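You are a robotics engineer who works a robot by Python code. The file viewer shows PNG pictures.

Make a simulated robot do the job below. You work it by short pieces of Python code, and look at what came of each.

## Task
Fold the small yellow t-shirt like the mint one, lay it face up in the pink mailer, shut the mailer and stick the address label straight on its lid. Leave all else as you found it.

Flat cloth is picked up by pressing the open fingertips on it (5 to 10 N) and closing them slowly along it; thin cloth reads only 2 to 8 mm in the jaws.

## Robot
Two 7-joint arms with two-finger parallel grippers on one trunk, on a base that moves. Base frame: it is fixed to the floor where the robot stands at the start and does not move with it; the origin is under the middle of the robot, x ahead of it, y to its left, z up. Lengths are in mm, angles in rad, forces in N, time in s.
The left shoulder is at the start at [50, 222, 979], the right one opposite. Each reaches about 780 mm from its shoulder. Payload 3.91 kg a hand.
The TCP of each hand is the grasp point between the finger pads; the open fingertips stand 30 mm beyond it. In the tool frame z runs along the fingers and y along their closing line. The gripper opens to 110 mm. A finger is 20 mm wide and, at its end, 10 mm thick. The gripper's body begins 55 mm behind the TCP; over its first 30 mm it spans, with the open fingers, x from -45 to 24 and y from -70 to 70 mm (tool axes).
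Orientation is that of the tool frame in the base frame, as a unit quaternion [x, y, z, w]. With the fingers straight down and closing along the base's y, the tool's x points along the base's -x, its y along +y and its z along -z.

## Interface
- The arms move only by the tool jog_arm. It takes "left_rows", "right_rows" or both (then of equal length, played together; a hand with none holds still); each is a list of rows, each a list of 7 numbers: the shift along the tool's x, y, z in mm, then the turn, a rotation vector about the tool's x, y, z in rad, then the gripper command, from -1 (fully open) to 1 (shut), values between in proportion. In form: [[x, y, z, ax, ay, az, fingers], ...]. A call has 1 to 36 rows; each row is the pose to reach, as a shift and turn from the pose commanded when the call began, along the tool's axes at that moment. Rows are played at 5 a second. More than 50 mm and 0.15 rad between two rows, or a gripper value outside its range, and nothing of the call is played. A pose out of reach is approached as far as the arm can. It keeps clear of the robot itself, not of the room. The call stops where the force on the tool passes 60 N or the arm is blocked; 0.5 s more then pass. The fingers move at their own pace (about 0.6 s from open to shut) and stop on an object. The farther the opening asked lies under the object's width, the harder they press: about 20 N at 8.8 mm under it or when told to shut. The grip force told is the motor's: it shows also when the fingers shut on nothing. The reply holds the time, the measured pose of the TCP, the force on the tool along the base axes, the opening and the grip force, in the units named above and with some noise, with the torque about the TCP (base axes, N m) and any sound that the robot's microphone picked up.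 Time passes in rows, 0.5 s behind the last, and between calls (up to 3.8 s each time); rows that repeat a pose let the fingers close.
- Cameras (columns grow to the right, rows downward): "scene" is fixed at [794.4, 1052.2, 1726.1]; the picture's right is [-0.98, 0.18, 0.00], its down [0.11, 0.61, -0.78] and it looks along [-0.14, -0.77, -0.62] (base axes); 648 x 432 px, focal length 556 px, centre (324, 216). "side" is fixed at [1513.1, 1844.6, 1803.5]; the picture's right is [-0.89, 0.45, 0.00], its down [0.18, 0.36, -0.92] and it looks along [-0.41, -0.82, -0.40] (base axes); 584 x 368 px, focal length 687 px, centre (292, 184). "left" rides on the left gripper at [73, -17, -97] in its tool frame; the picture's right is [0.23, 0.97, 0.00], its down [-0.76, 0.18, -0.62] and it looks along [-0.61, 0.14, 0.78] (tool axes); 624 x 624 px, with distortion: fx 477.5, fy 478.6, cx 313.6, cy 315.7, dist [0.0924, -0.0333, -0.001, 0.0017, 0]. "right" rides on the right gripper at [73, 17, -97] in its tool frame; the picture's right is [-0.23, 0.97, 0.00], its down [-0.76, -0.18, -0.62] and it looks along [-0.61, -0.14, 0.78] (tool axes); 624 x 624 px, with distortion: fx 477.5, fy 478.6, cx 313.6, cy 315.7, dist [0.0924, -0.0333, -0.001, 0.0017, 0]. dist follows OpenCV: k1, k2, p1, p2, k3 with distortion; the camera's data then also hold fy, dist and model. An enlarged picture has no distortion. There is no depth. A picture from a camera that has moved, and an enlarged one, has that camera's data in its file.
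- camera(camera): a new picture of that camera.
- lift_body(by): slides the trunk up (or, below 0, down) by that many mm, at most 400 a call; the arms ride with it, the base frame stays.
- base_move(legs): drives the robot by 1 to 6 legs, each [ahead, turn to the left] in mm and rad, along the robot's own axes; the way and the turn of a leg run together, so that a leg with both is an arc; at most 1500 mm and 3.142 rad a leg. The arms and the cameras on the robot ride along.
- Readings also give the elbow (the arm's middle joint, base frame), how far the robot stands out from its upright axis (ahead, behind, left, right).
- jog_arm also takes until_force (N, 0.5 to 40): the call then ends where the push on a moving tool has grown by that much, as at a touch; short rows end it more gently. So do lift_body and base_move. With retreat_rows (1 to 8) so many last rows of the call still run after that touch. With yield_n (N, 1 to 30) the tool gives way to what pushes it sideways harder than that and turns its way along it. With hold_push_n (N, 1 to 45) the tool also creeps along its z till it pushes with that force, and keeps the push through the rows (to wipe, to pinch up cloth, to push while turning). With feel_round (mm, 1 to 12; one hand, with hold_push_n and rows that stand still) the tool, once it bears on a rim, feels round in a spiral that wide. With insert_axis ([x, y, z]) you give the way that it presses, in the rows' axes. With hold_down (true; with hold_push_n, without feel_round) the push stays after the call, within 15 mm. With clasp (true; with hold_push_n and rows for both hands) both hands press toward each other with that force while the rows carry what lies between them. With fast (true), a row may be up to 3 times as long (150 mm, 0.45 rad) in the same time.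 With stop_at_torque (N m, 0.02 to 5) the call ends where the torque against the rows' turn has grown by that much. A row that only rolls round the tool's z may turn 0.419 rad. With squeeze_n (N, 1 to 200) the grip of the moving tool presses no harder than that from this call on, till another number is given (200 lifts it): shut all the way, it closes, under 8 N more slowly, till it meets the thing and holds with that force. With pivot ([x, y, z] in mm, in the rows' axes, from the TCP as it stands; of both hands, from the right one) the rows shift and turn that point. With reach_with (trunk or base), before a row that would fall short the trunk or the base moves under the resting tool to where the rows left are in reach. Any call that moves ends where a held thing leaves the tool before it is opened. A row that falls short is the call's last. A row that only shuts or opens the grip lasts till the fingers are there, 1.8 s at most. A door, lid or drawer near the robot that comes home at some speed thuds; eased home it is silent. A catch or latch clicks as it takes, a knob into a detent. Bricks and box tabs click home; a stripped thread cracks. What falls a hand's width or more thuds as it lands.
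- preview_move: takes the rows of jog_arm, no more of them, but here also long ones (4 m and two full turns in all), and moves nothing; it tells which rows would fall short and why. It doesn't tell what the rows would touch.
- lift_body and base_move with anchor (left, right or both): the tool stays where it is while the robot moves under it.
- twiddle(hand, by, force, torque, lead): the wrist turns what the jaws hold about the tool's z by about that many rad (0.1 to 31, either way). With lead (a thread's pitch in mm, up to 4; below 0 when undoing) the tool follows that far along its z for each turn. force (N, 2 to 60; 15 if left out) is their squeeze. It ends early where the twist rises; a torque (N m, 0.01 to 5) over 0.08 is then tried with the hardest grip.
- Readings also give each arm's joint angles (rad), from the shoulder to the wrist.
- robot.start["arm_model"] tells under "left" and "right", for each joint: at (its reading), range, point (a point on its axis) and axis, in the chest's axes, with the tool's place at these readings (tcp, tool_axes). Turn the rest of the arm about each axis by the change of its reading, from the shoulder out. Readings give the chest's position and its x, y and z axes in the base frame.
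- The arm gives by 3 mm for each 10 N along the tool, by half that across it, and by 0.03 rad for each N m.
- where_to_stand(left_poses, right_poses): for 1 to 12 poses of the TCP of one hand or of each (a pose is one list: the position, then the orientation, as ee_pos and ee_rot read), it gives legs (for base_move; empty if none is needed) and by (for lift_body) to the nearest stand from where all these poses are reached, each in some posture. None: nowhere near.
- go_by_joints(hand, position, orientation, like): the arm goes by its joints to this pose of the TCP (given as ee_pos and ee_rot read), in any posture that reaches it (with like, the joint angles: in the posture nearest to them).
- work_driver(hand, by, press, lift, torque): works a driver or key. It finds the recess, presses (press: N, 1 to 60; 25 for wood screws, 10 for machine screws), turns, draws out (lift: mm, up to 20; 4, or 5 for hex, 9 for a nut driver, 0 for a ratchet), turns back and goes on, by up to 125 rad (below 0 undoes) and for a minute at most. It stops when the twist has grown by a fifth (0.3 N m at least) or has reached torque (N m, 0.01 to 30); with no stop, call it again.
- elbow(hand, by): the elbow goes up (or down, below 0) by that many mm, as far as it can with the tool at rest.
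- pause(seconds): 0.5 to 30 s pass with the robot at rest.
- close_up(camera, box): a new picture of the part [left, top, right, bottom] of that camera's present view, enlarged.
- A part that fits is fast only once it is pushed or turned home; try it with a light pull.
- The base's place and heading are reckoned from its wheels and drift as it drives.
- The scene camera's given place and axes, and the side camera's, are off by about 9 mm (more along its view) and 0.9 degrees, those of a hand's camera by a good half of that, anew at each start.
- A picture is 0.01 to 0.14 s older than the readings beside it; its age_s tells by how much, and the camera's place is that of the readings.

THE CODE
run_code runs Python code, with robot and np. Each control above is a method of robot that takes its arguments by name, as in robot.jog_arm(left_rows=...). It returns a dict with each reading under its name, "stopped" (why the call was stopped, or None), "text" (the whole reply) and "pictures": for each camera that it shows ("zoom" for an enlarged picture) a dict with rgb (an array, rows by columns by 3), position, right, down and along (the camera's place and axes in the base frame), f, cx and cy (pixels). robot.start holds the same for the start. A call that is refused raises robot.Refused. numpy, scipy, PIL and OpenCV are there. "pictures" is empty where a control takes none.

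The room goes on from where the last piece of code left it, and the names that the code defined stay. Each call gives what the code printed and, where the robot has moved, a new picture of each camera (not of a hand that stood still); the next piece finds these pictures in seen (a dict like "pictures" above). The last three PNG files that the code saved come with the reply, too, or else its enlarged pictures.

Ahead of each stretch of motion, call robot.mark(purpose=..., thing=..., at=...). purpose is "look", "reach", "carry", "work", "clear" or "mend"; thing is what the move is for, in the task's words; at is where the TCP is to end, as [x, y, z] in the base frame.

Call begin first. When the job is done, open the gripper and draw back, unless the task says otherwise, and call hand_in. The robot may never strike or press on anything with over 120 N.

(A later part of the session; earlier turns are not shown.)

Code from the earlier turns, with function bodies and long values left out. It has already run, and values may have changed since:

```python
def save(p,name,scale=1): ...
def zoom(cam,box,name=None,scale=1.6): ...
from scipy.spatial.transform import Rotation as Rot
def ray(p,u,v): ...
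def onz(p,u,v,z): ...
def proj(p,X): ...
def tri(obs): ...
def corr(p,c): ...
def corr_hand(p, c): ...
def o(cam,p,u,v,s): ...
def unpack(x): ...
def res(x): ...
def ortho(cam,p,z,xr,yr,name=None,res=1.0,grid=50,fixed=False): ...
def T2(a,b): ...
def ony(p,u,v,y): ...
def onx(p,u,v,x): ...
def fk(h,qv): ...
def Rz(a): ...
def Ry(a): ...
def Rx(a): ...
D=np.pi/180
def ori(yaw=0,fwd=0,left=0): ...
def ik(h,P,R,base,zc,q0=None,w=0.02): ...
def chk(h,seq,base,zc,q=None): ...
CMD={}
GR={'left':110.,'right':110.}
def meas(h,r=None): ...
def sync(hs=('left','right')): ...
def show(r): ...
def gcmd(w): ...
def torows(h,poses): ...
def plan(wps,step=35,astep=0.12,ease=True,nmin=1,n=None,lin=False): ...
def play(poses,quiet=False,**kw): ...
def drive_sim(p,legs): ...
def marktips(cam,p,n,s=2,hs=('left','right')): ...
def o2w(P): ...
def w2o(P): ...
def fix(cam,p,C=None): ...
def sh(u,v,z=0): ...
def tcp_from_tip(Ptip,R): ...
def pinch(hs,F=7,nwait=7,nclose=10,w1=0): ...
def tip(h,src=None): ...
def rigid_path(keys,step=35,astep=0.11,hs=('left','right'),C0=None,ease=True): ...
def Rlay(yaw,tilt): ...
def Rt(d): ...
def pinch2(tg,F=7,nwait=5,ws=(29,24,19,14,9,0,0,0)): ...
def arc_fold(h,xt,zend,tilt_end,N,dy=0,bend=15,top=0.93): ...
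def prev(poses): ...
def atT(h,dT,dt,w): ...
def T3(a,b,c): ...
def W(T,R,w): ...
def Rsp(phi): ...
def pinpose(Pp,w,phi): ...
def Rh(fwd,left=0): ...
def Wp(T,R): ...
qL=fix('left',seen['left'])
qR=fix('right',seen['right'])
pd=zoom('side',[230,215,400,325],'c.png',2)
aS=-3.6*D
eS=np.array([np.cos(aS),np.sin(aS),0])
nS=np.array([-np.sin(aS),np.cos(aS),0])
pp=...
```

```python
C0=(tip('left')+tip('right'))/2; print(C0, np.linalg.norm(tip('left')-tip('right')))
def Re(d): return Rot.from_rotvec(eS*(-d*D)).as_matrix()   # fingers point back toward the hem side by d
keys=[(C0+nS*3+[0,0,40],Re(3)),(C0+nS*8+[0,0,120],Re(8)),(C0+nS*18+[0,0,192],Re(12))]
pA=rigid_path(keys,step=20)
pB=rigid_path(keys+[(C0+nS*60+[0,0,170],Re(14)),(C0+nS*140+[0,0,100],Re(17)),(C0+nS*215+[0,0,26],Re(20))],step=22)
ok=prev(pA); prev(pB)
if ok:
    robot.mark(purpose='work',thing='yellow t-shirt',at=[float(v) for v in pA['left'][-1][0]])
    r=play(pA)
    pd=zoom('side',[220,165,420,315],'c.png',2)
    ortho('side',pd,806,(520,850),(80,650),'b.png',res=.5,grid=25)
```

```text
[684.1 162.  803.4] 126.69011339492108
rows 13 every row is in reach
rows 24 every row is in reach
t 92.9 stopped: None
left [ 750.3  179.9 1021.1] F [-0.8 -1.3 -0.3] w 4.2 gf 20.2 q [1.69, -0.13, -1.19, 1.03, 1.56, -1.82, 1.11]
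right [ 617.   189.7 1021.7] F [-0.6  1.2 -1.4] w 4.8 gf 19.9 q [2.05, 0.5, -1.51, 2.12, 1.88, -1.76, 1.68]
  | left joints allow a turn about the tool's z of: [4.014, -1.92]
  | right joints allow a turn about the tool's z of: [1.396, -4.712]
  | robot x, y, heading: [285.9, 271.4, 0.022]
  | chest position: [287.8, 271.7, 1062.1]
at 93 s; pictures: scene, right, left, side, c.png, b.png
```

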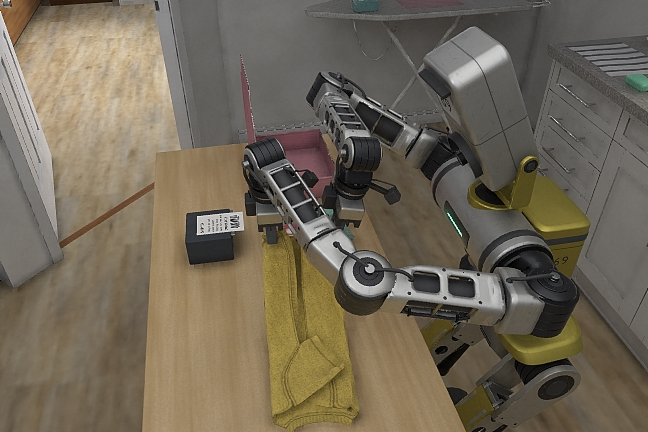

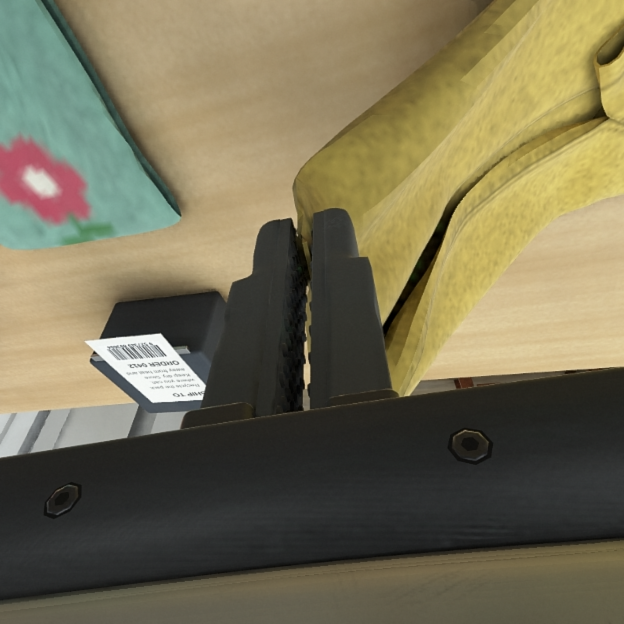

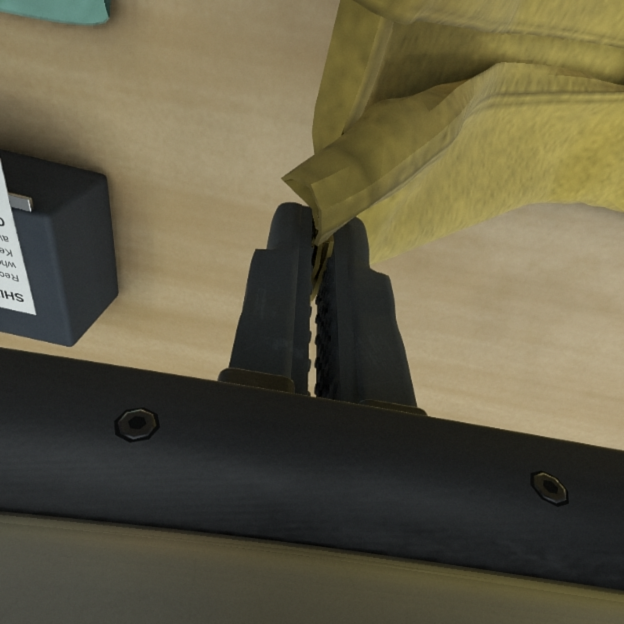

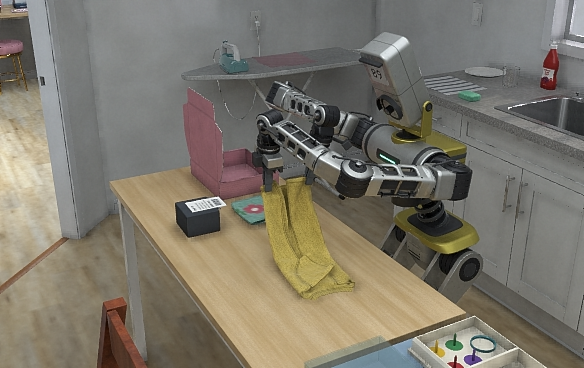

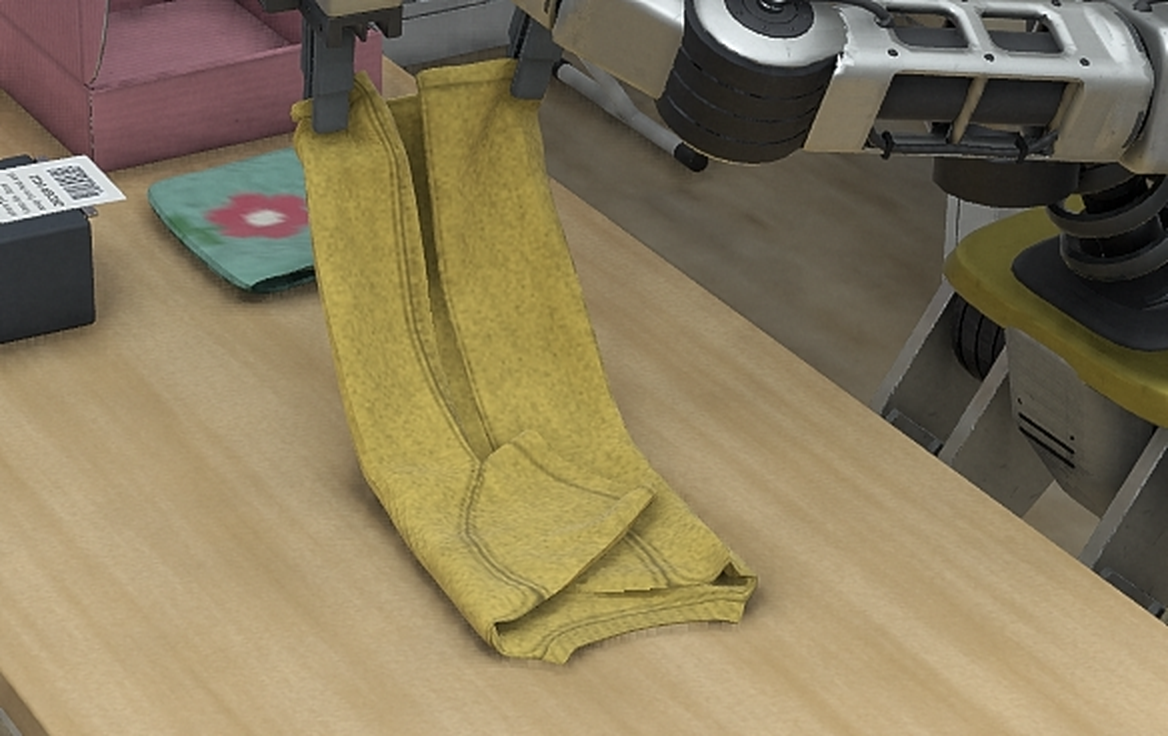

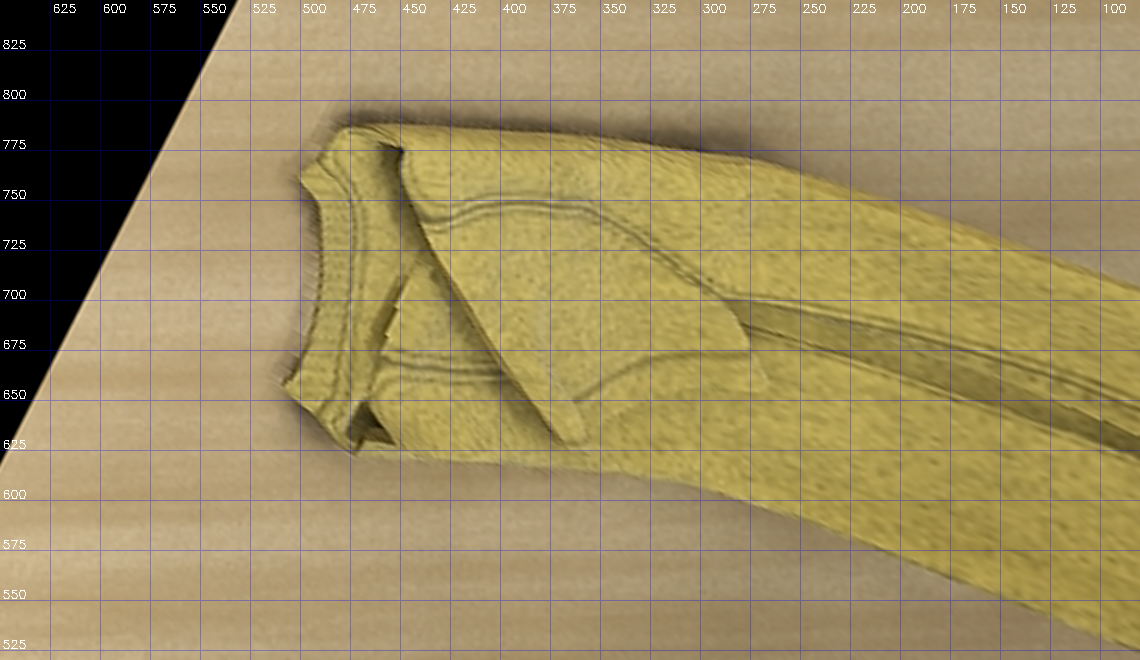

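```python
C1=(tip('left')+tip('right'))/2; print(C1)
pA=rigid_path([(C1-nS*52+[0,0,36],Re(3))],step=16)
pB=rigid_path([(C1-nS*52+[0,0,36],Re(3)),(C1+nS*10+[0,0,20],Re(3)),(C1+nS*110+[0,0,-65],Re(5)),(C1+nS*210+[0,0,-165],Re(8))],step=22)
ok=prev(pA); prev(pB)
if ok:
    robot.mark(purpose='work',thing='yellow t-shirt',at=[float(v) for v in pA['left'][-1][0]])
    r=play(pA)
    pd=zoom('side',[220,165,420,315],'c.png',2)
    ps=zoom('scene',[215,285,415,432])
    ortho('side',pd,806,(520,850),(80,650),'b.png',res=.5,grid=25)
    ortho('scene',ps,806,(520,850),(80,650),'a.png',res=.5,grid=25)
```

```text
[685.3 180.  995.4]
rows 7 every row is in reach
rows 22 every row is in reach
t 95.0 stopped: None
left [ 747.2  129.8 1056.8] F [0.1 0.2 0.7] w 4.2 gf 20.3 q [1.82, -0.3, -1.2, 0.75, 1.63, -1.77, 1.04]
right [ 613.5  139.1 1056.5] F [-0.7  0.2 -2.2] w 4.8 gf 20.3 q [2.25, 0.65, -1.61, 2.13, 2.0, -1.79, 1.52]
  | left joints allow a turn about the tool's z of: [4.014, -1.92]
  | right joints allow a turn about the tool's z of: [1.745, -4.538]
  | robot x, y, heading: [285.9, 271.4, 0.022]
  | chest position: [287.8, 271.8, 1062.0]
at 95 s; pictures: scene, right, left, side, c.png, b.png, a.png
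```

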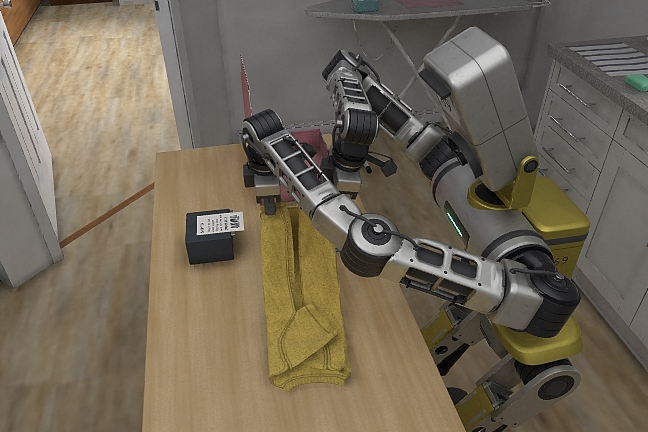

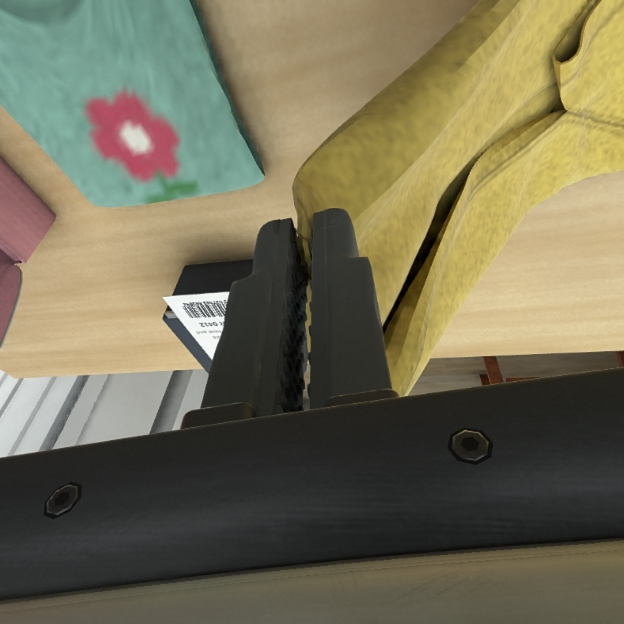

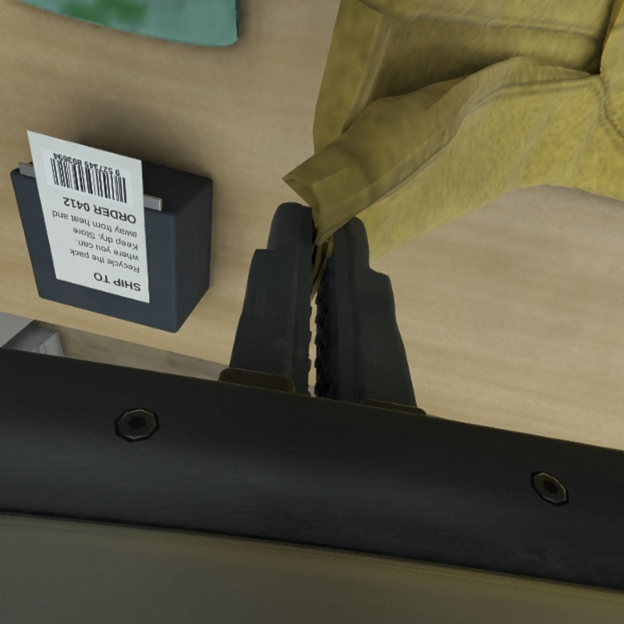

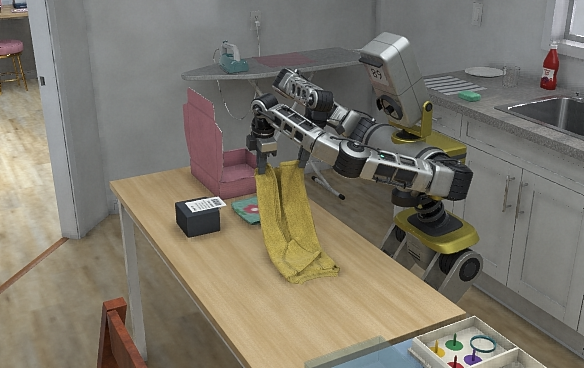

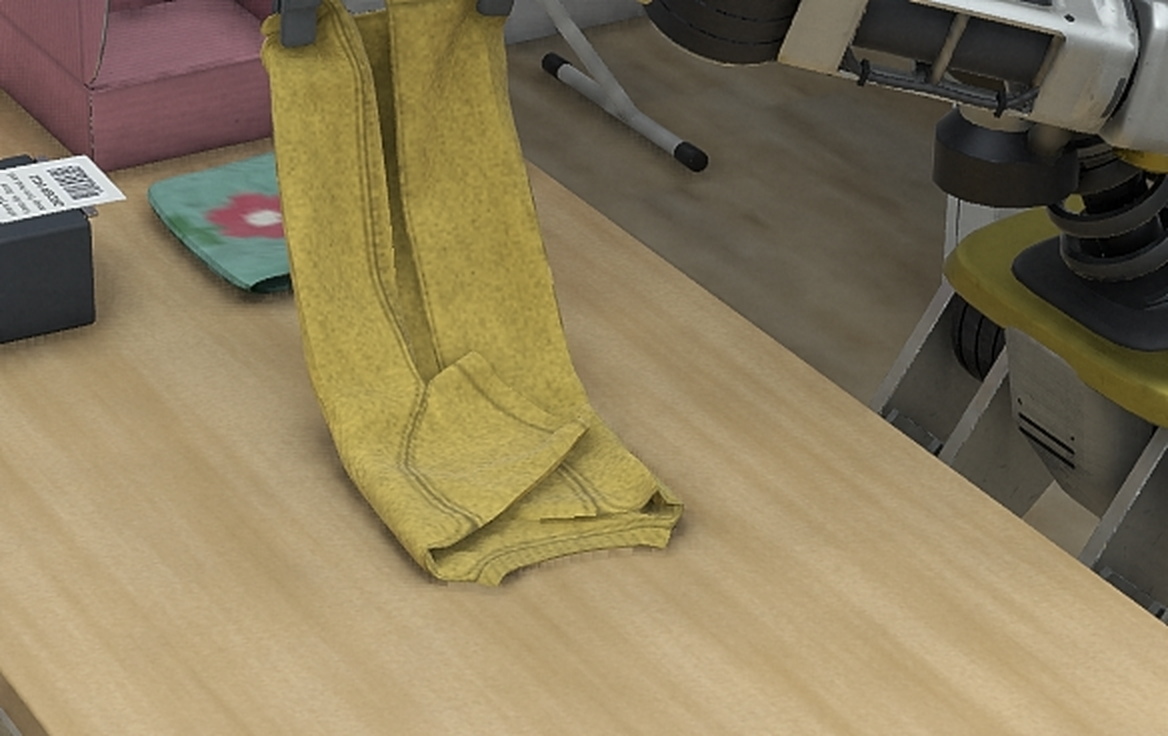

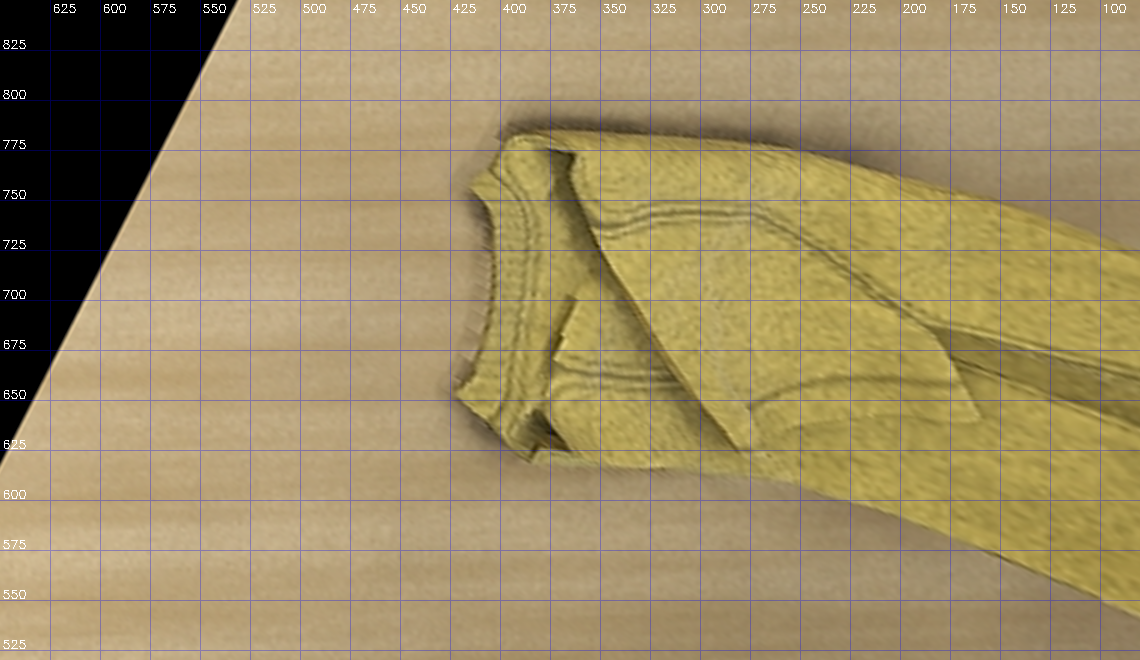

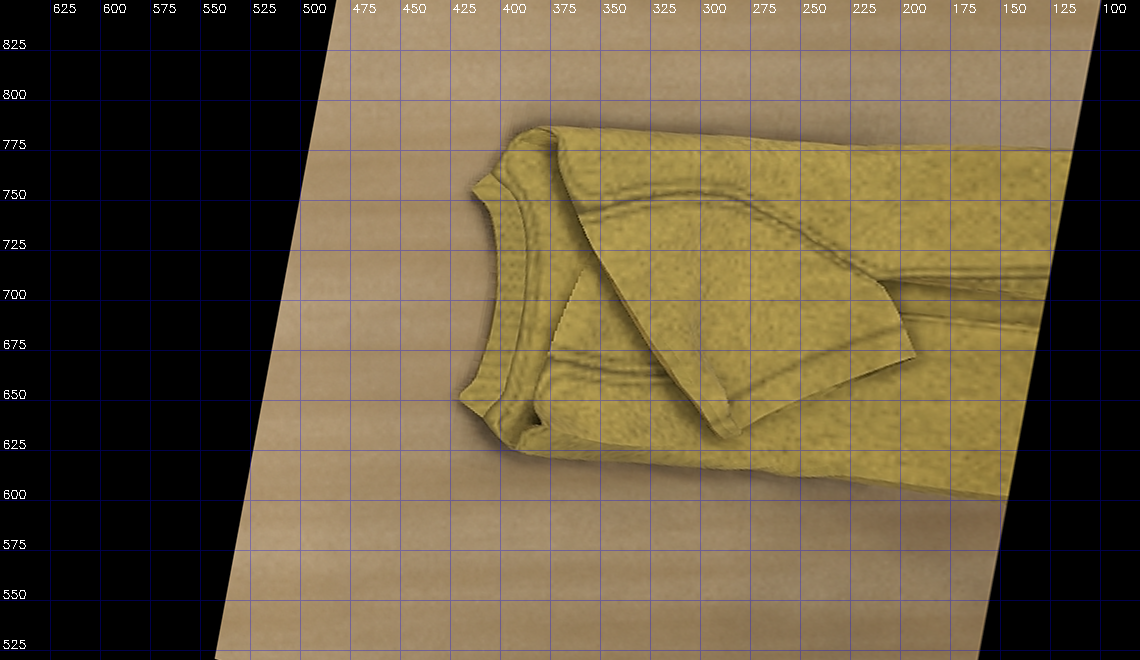

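```python
keys=[([687,200,1010],Re(0)),([694,290,945],Re(2)),([700,360,868],Re(4)),([702,385,832],Re(5))]
pB=rigid_path(keys,step=20)
if prev(pB):
    robot.mark(purpose='work',thing='yellow t-shirt',at=[float(v) for v in pB['left'][-1][0]])
    r=play(pB)
    pd=zoom('side',[240,205,380,305],'c.png',2)
    ps=zoom('scene',[235,285,385,405],'b.png',2)
    ortho('scene',ps,812,(560,850),(130,480),'a.png',res=.35,grid=25)
```

```text
rows 20 every row is in reach
t 99.5 stopped: None
left [764.5 389.5 856.7] F [ 0.  -0.4  1.3] w 4.2 gf 20.2 q [1.29, 0.61, -1.24, 1.59, 1.52, -1.52, 0.85]
right [633.3 399.9 857.3] F [-0.2  0.8 -1.9] w 4.8 gf 20.1 q [1.85, -0.37, -1.9, 1.38, 1.75, -1.53, 1.73]
  | left joints allow a turn about the tool's z of: [3.84, -2.094]
  | right joints allow a turn about the tool's z of: [1.222, -4.712]
  | robot x, y, heading: [285.9, 271.4, 0.022]
  | chest position: [287.8, 271.9, 1061.4]
at 100 s; pictures: scene, right, left, side, c.png, b.png, a.png
```

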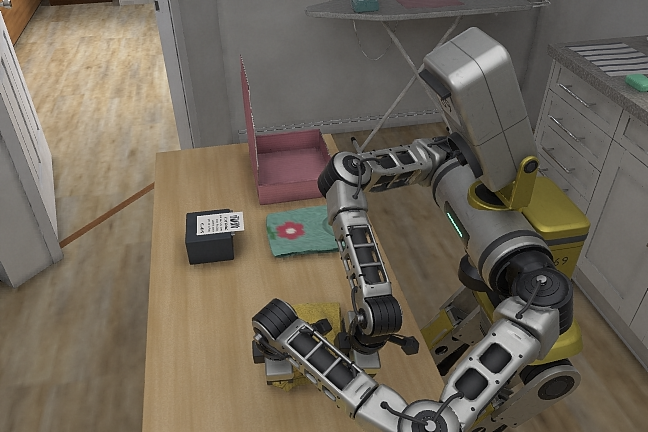

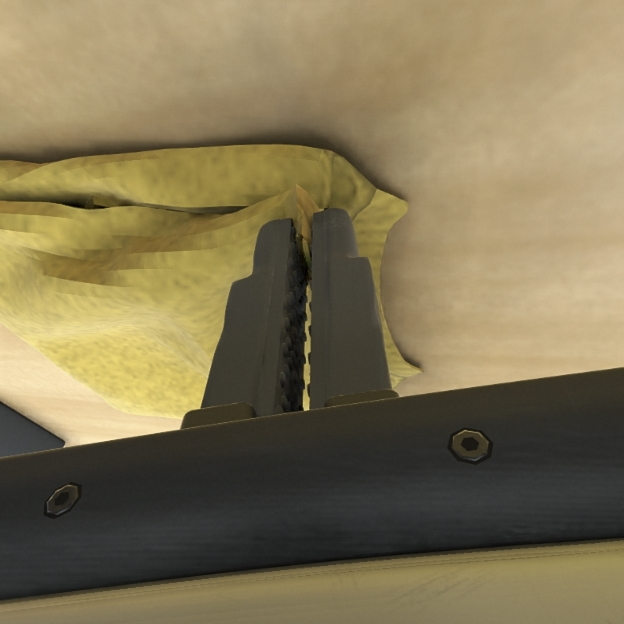

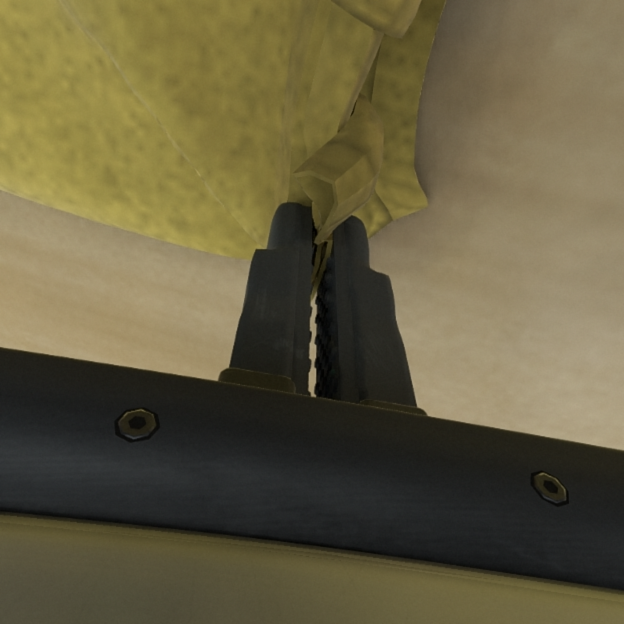

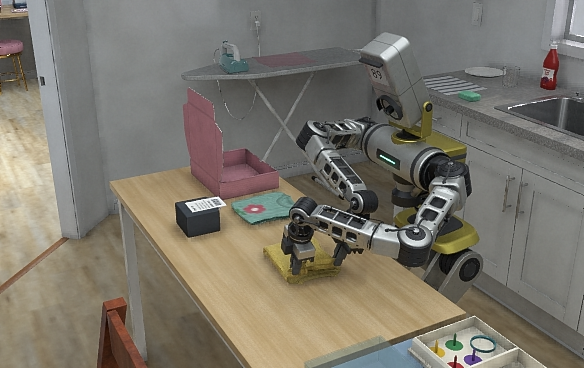

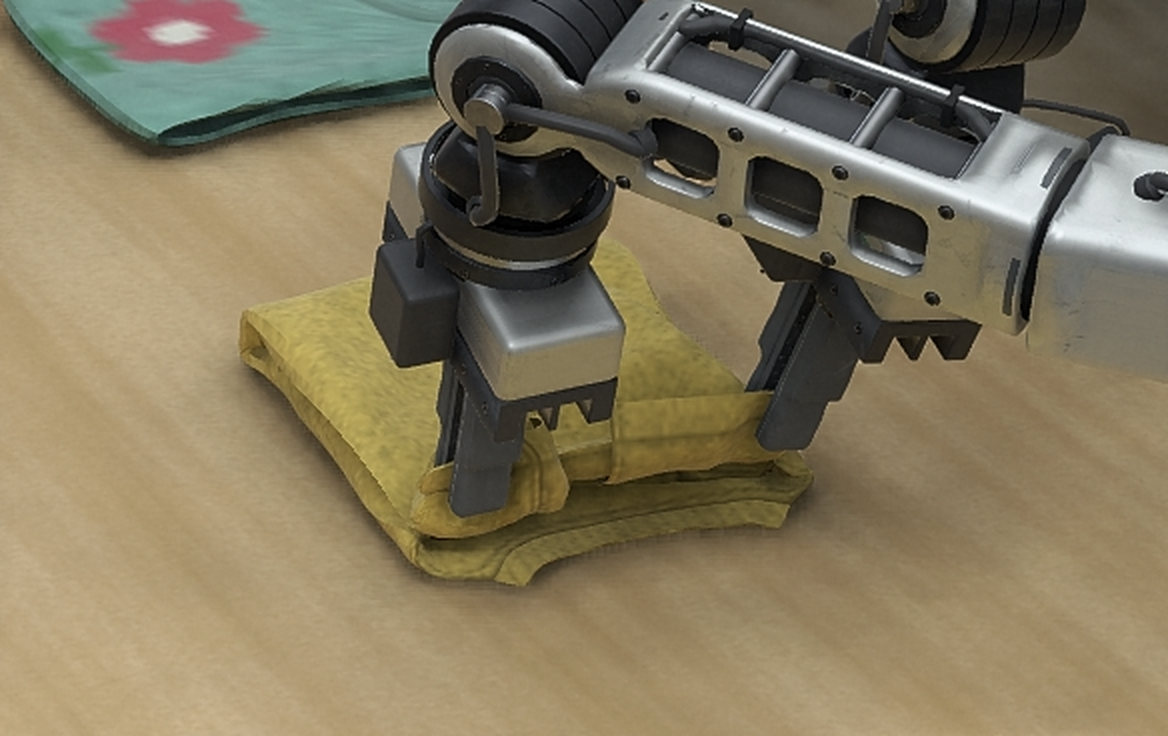

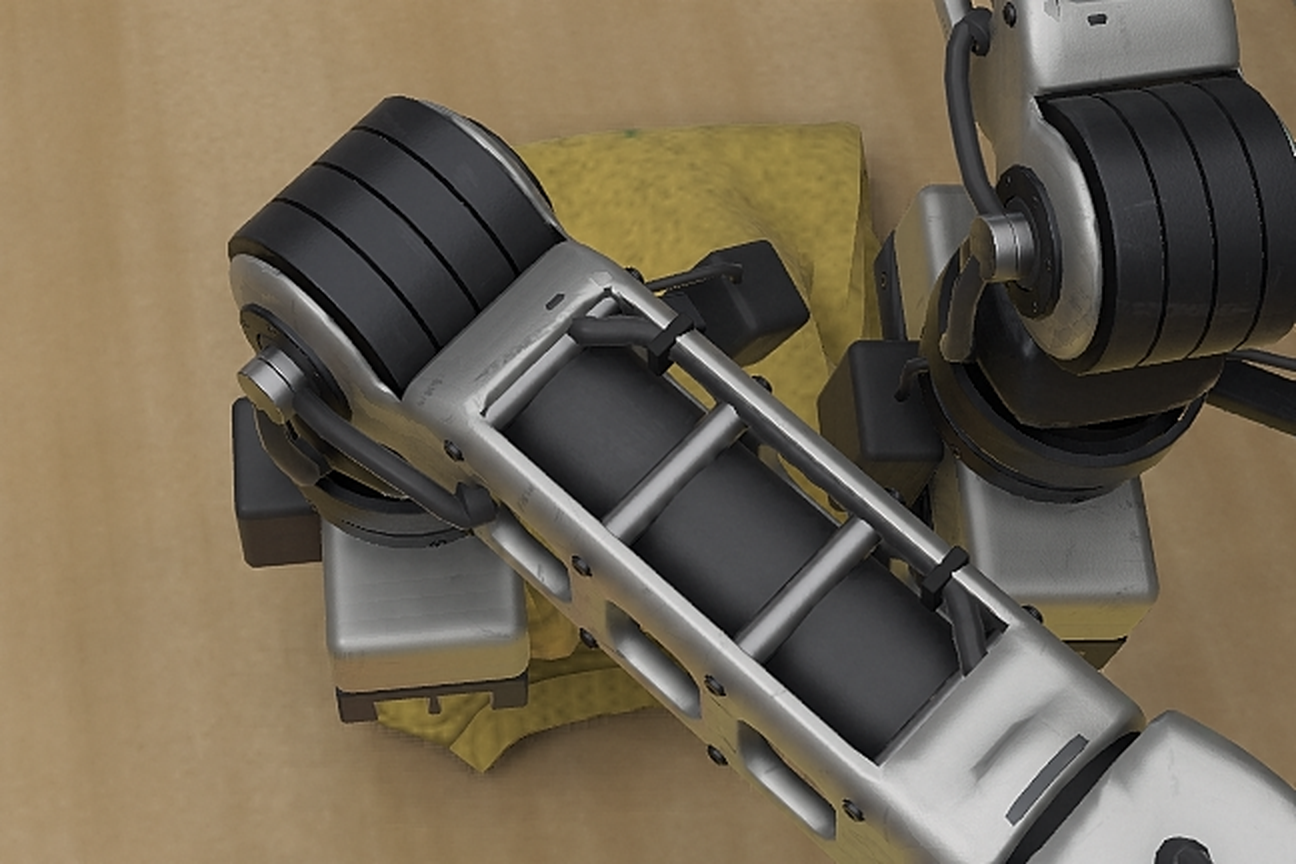

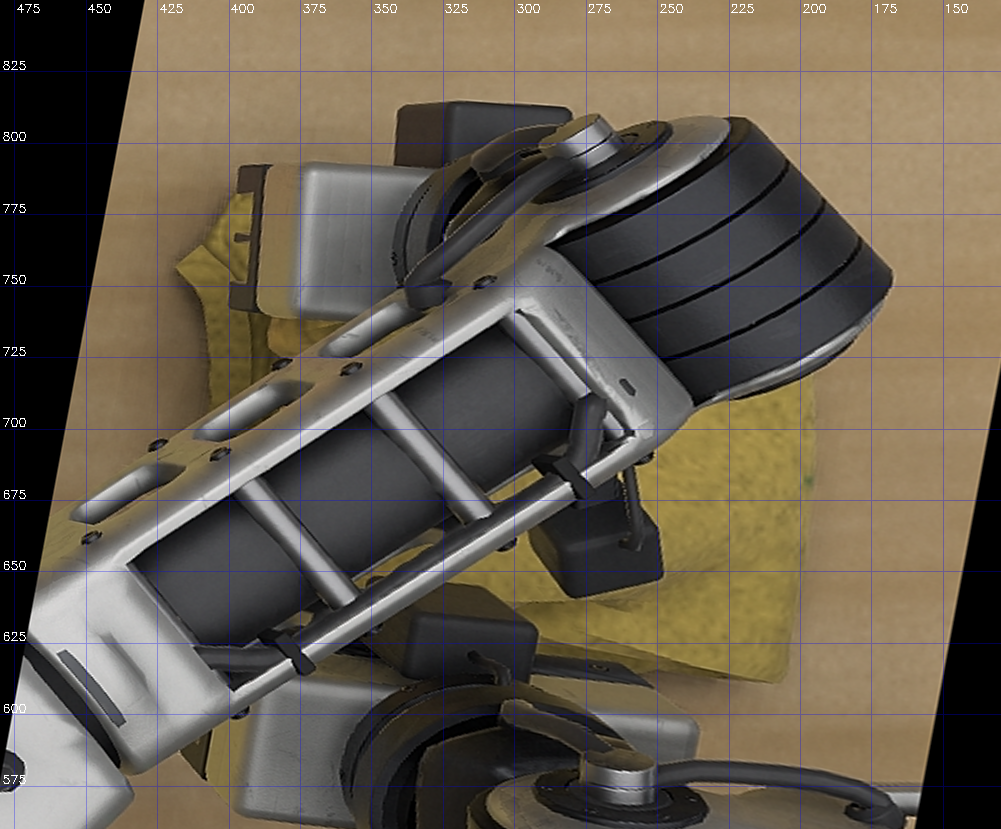

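```python
def rel(h,dT,dt,w):
    R=Re(dt)@CMD[h][1]; return (tcp_from_tip(tip(h)+dT,R),R,w)
pp={}
for h in('left','right'):
    pp[h]=[rel(h,nS*0,0,30)]*3+[rel(h,nS*8+[0,0,3],-3,30),rel(h,nS*18+[0,0,7],-6,30),rel(h,nS*28+[0,0,14],-9,30),rel(h,nS*28+[0,0,32],-11,30),rel(h,nS*14+[0,0,55],-13,34),
       rel(h,-nS*20+[0,0,68],-15,38),rel(h,-nS*60+[0,0,70],-16,42),rel(h,-nS*100+[0,0,68],-17,46),rel(h,-nS*135+[0,0,62],-18,50),rel(h,-nS*158+[0,0,54],-19,54),rel(h,-nS*166+[0,0,48],-19,54)]
if prev(pp):
    robot.mark(purpose='clear',thing='yellow t-shirt',at=[float(v) for v in pp['left'][-1][0]])
    r=play(pp)
    pd=zoom('side',[240,205,380,305],'c.png',2)
    ps=zoom('scene',[235,285,385,405],'b.png',2)
    ortho('scene',ps,815,(560,850),(130,480),'a.png',res=.35,grid=25)
```

```text
rows 14 every row is in reach
t 102.9 stopped: None
left [755.7 213.6 906. ] F [ 0.2 -0.5  0.7] w 54.3 gf 0.1 q [1.53, -0.07, -1.39, 1.15, 1.44, -1.76, 1.12]
right [622.4 223.7 905.8] F [ 0.2  1.1 -0.8] w 54.0 gf 0.0 q [1.99, 0.47, -1.85, 2.24, 1.59, -1.28, 1.84]
  | left joints allow a turn about the tool's z of: [4.014, -1.92]
  | right joints allow a turn about the tool's z of: [1.047, -4.712]
  | robot x, y, heading: [285.9, 271.4, 0.022]
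  | chest position: [287.8, 271.7, 1061.3]
at 103 s; pictures: scene, right, left, side, c.png, b.png, a.png
```

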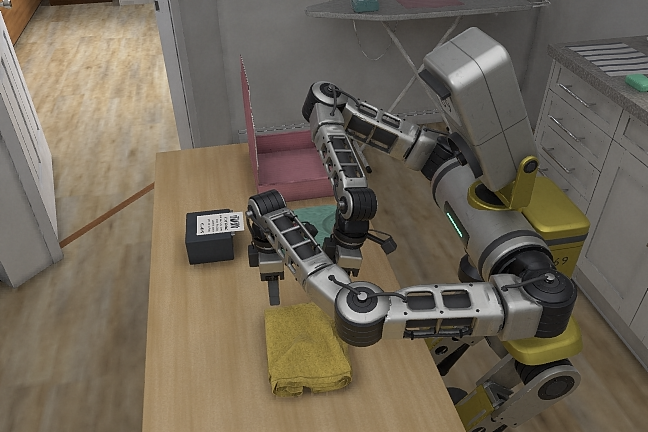

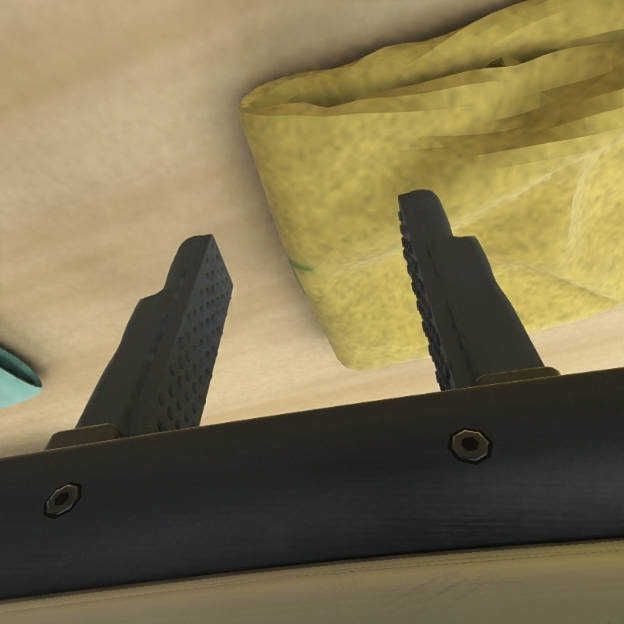

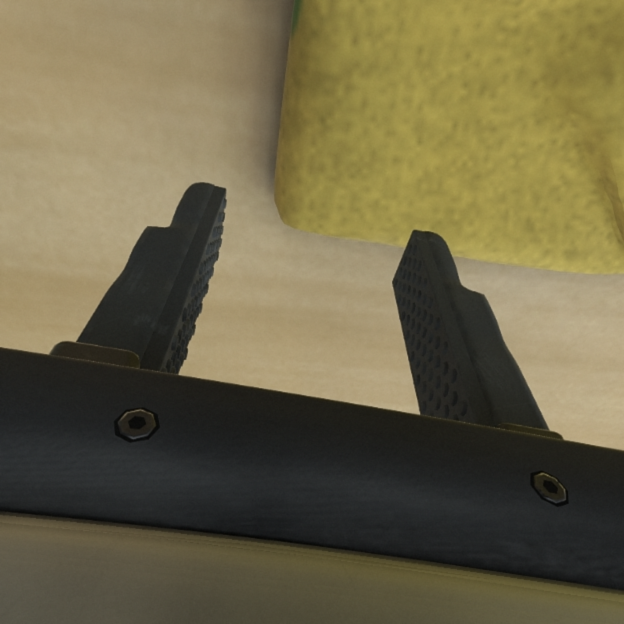

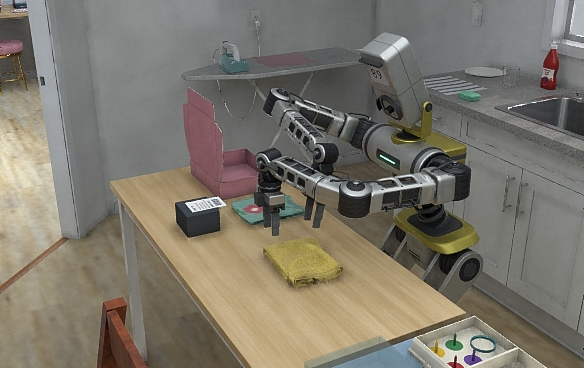

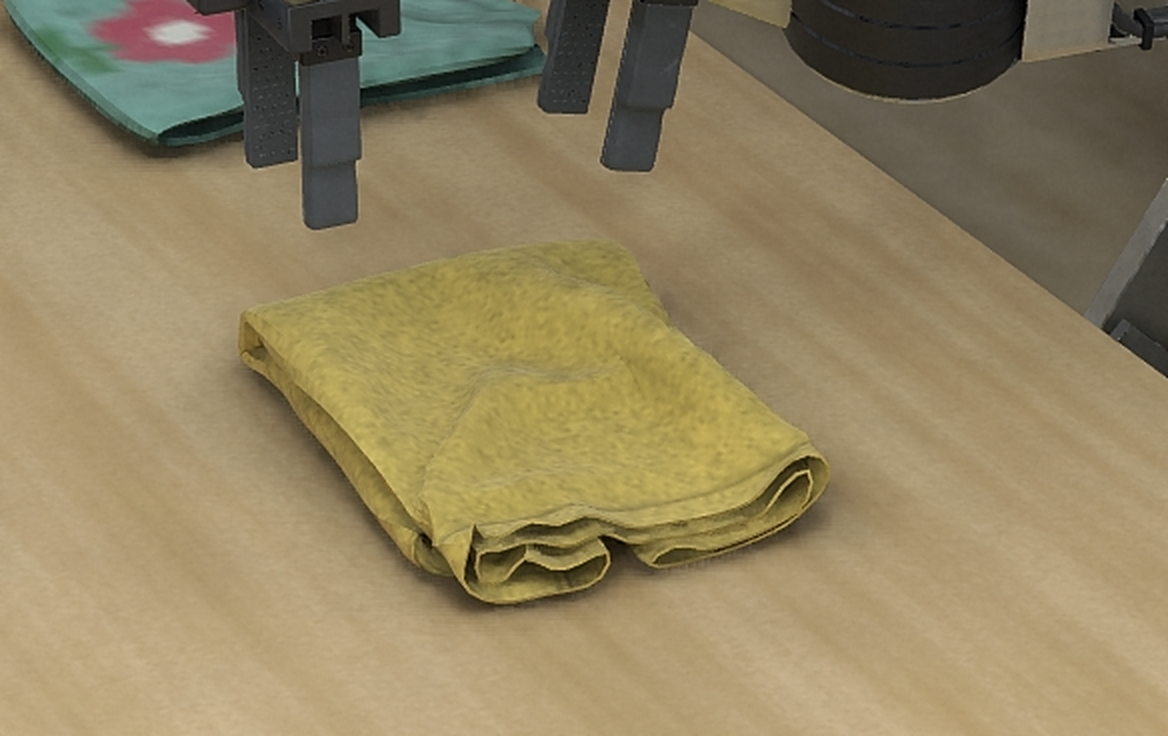

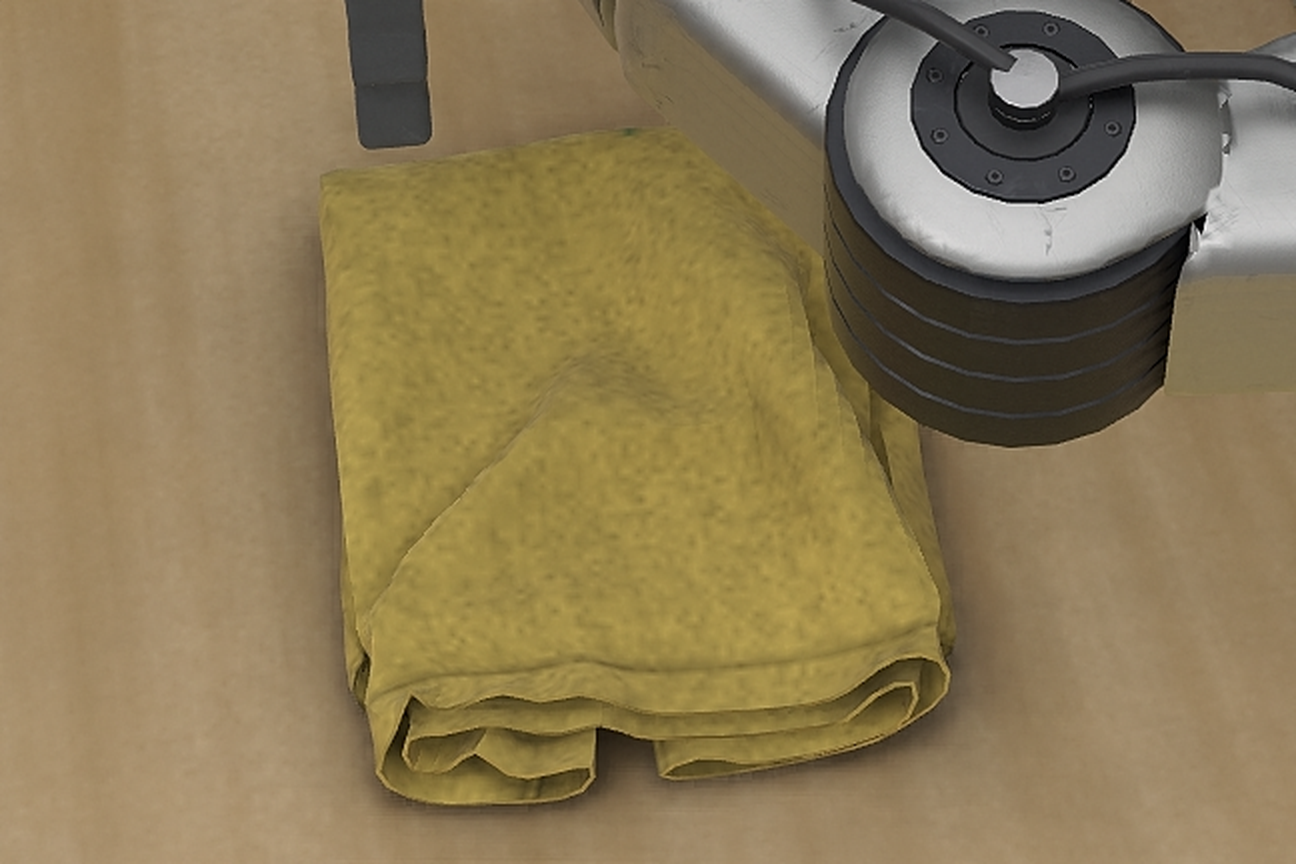

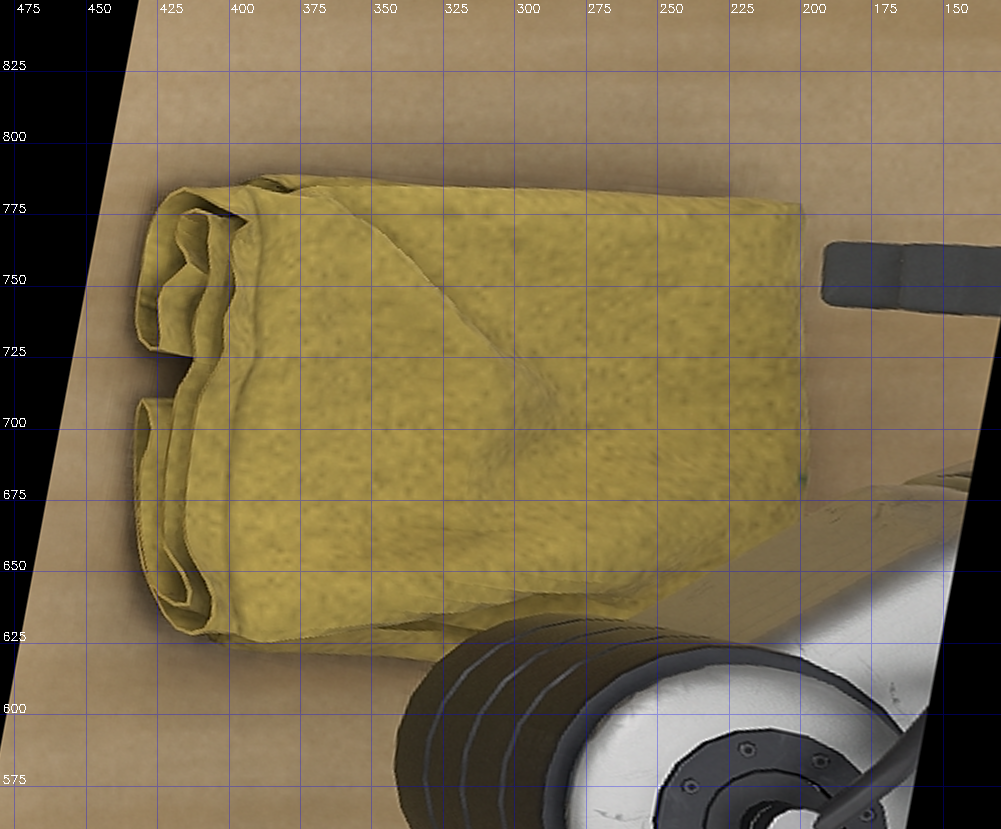

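```python
qL=fix('left',seen['left']); qR=fix('right',seen['right'])
for z in (812,):
    print('L',onz(qL,296,2,z),onz(qL,283,100,z),onz(qL,274,190,z),'far side',onz(qL,300,230,818),onz(qL,400,247,818))
    print('R',onz(qR,240,103,z),onz(qR,262,185,z),onz(qR,292,265,z),onz(qR,340,360,z),'near side',onz(qR,300,73,806),onz(qR,400,43,806))
print(tri([(qR,245,108),(fix('side',pd),600/2,240/2)]))
print(tri([(qL,290,225),(fix('side',pd),243/2,312/2),(fix('scene',ps),322/2,175/2)]))
print(tip('left'),tip('right'),CMD['left'][1][:,2]*100,CMD['right'][1][:,2]*100)
```

```text
L [705.2 202.8 812. ] [735.1 202.2 812. ] [770.3 202.8 812. ] far side [784.  215.8 818. ] [786.1 261.5 818. ]
R [611.1 209.4 812. ] [645.8 204.1 812. ] [694.7 201.  812. ] [787.3 202.7 812. ] near side [611.1 232.8 806. ] [613.5 269.1 806. ]
(array([612.7, 209.9, 817.3]), [2.1, 2.1])
(array([778.1, 210.6, 826. ]), [0.1, 0.1, 0.3])
[754.7 213.7 879.6] [628.5 224.9 880.4] [  0.7   4.4 -99.9] [ 22.3   3.1 -97.4]
at 103 s; pictures: none, as the robot has not moved
```

```python
aS=-2.0*D; eS=np.array([np.cos(aS),np.sin(aS),0]); nS=np.array([-np.sin(aS),np.cos(aS),0])
pp=plan({'left':[W([757,215,845],Rh(0,7),42),W([757,216,810],Rh(0,7),42)],'right':[W([631,219,847],Rh(14,7),42),W([631,219,812],Rh(14,7),42)]},step=14)
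for h in pp: pp[h]=[(P,R,42) for P,R,w in pp[h]]
if prev(pp):
    robot.mark(purpose='reach',thing='yellow t-shirt',at=[float(v) for v in pp['left'][-1][0]])
    r=play(pp,quiet=True)
    r=play({h:[(CMD[h][0],CMD[h][1],GR[h])]*8 for h in('left','right')},hold_push_n=7)
    pd=zoom('side',[240,205,380,305],'c.png',2)
```

```text
rows 6 every row is in reach
t 106.7 stopped: None
left [757.1 213.8 835. ] F [ 0.3 -4.3  7. ] w 42.0 gf 0.1 q [1.43, -0.12, -1.49, 1.07, 1.34, -1.7, 1.13]
right [624.9 216.8 834.8] F [-0.8  0.6  6.9] w 42.0 gf 0.0 q [1.82, 0.51, -1.98, 2.28, 1.26, -1.16, 1.91]
  | left_mean force: [0.43, -2.96, 5.61]
  | right_mean force: [-1.1, 0.56, 6.15]
  | left joints allow a turn about the tool's z of: [4.014, -1.92]
  | right joints allow a turn about the tool's z of: [1.222, -5.236]
  | robot x, y, heading: [285.9, 271.4, 0.022]
  | chest position: [287.1, 271.7, 1061.3]
at 107 s; pictures: scene, right, left, side, c.png
```

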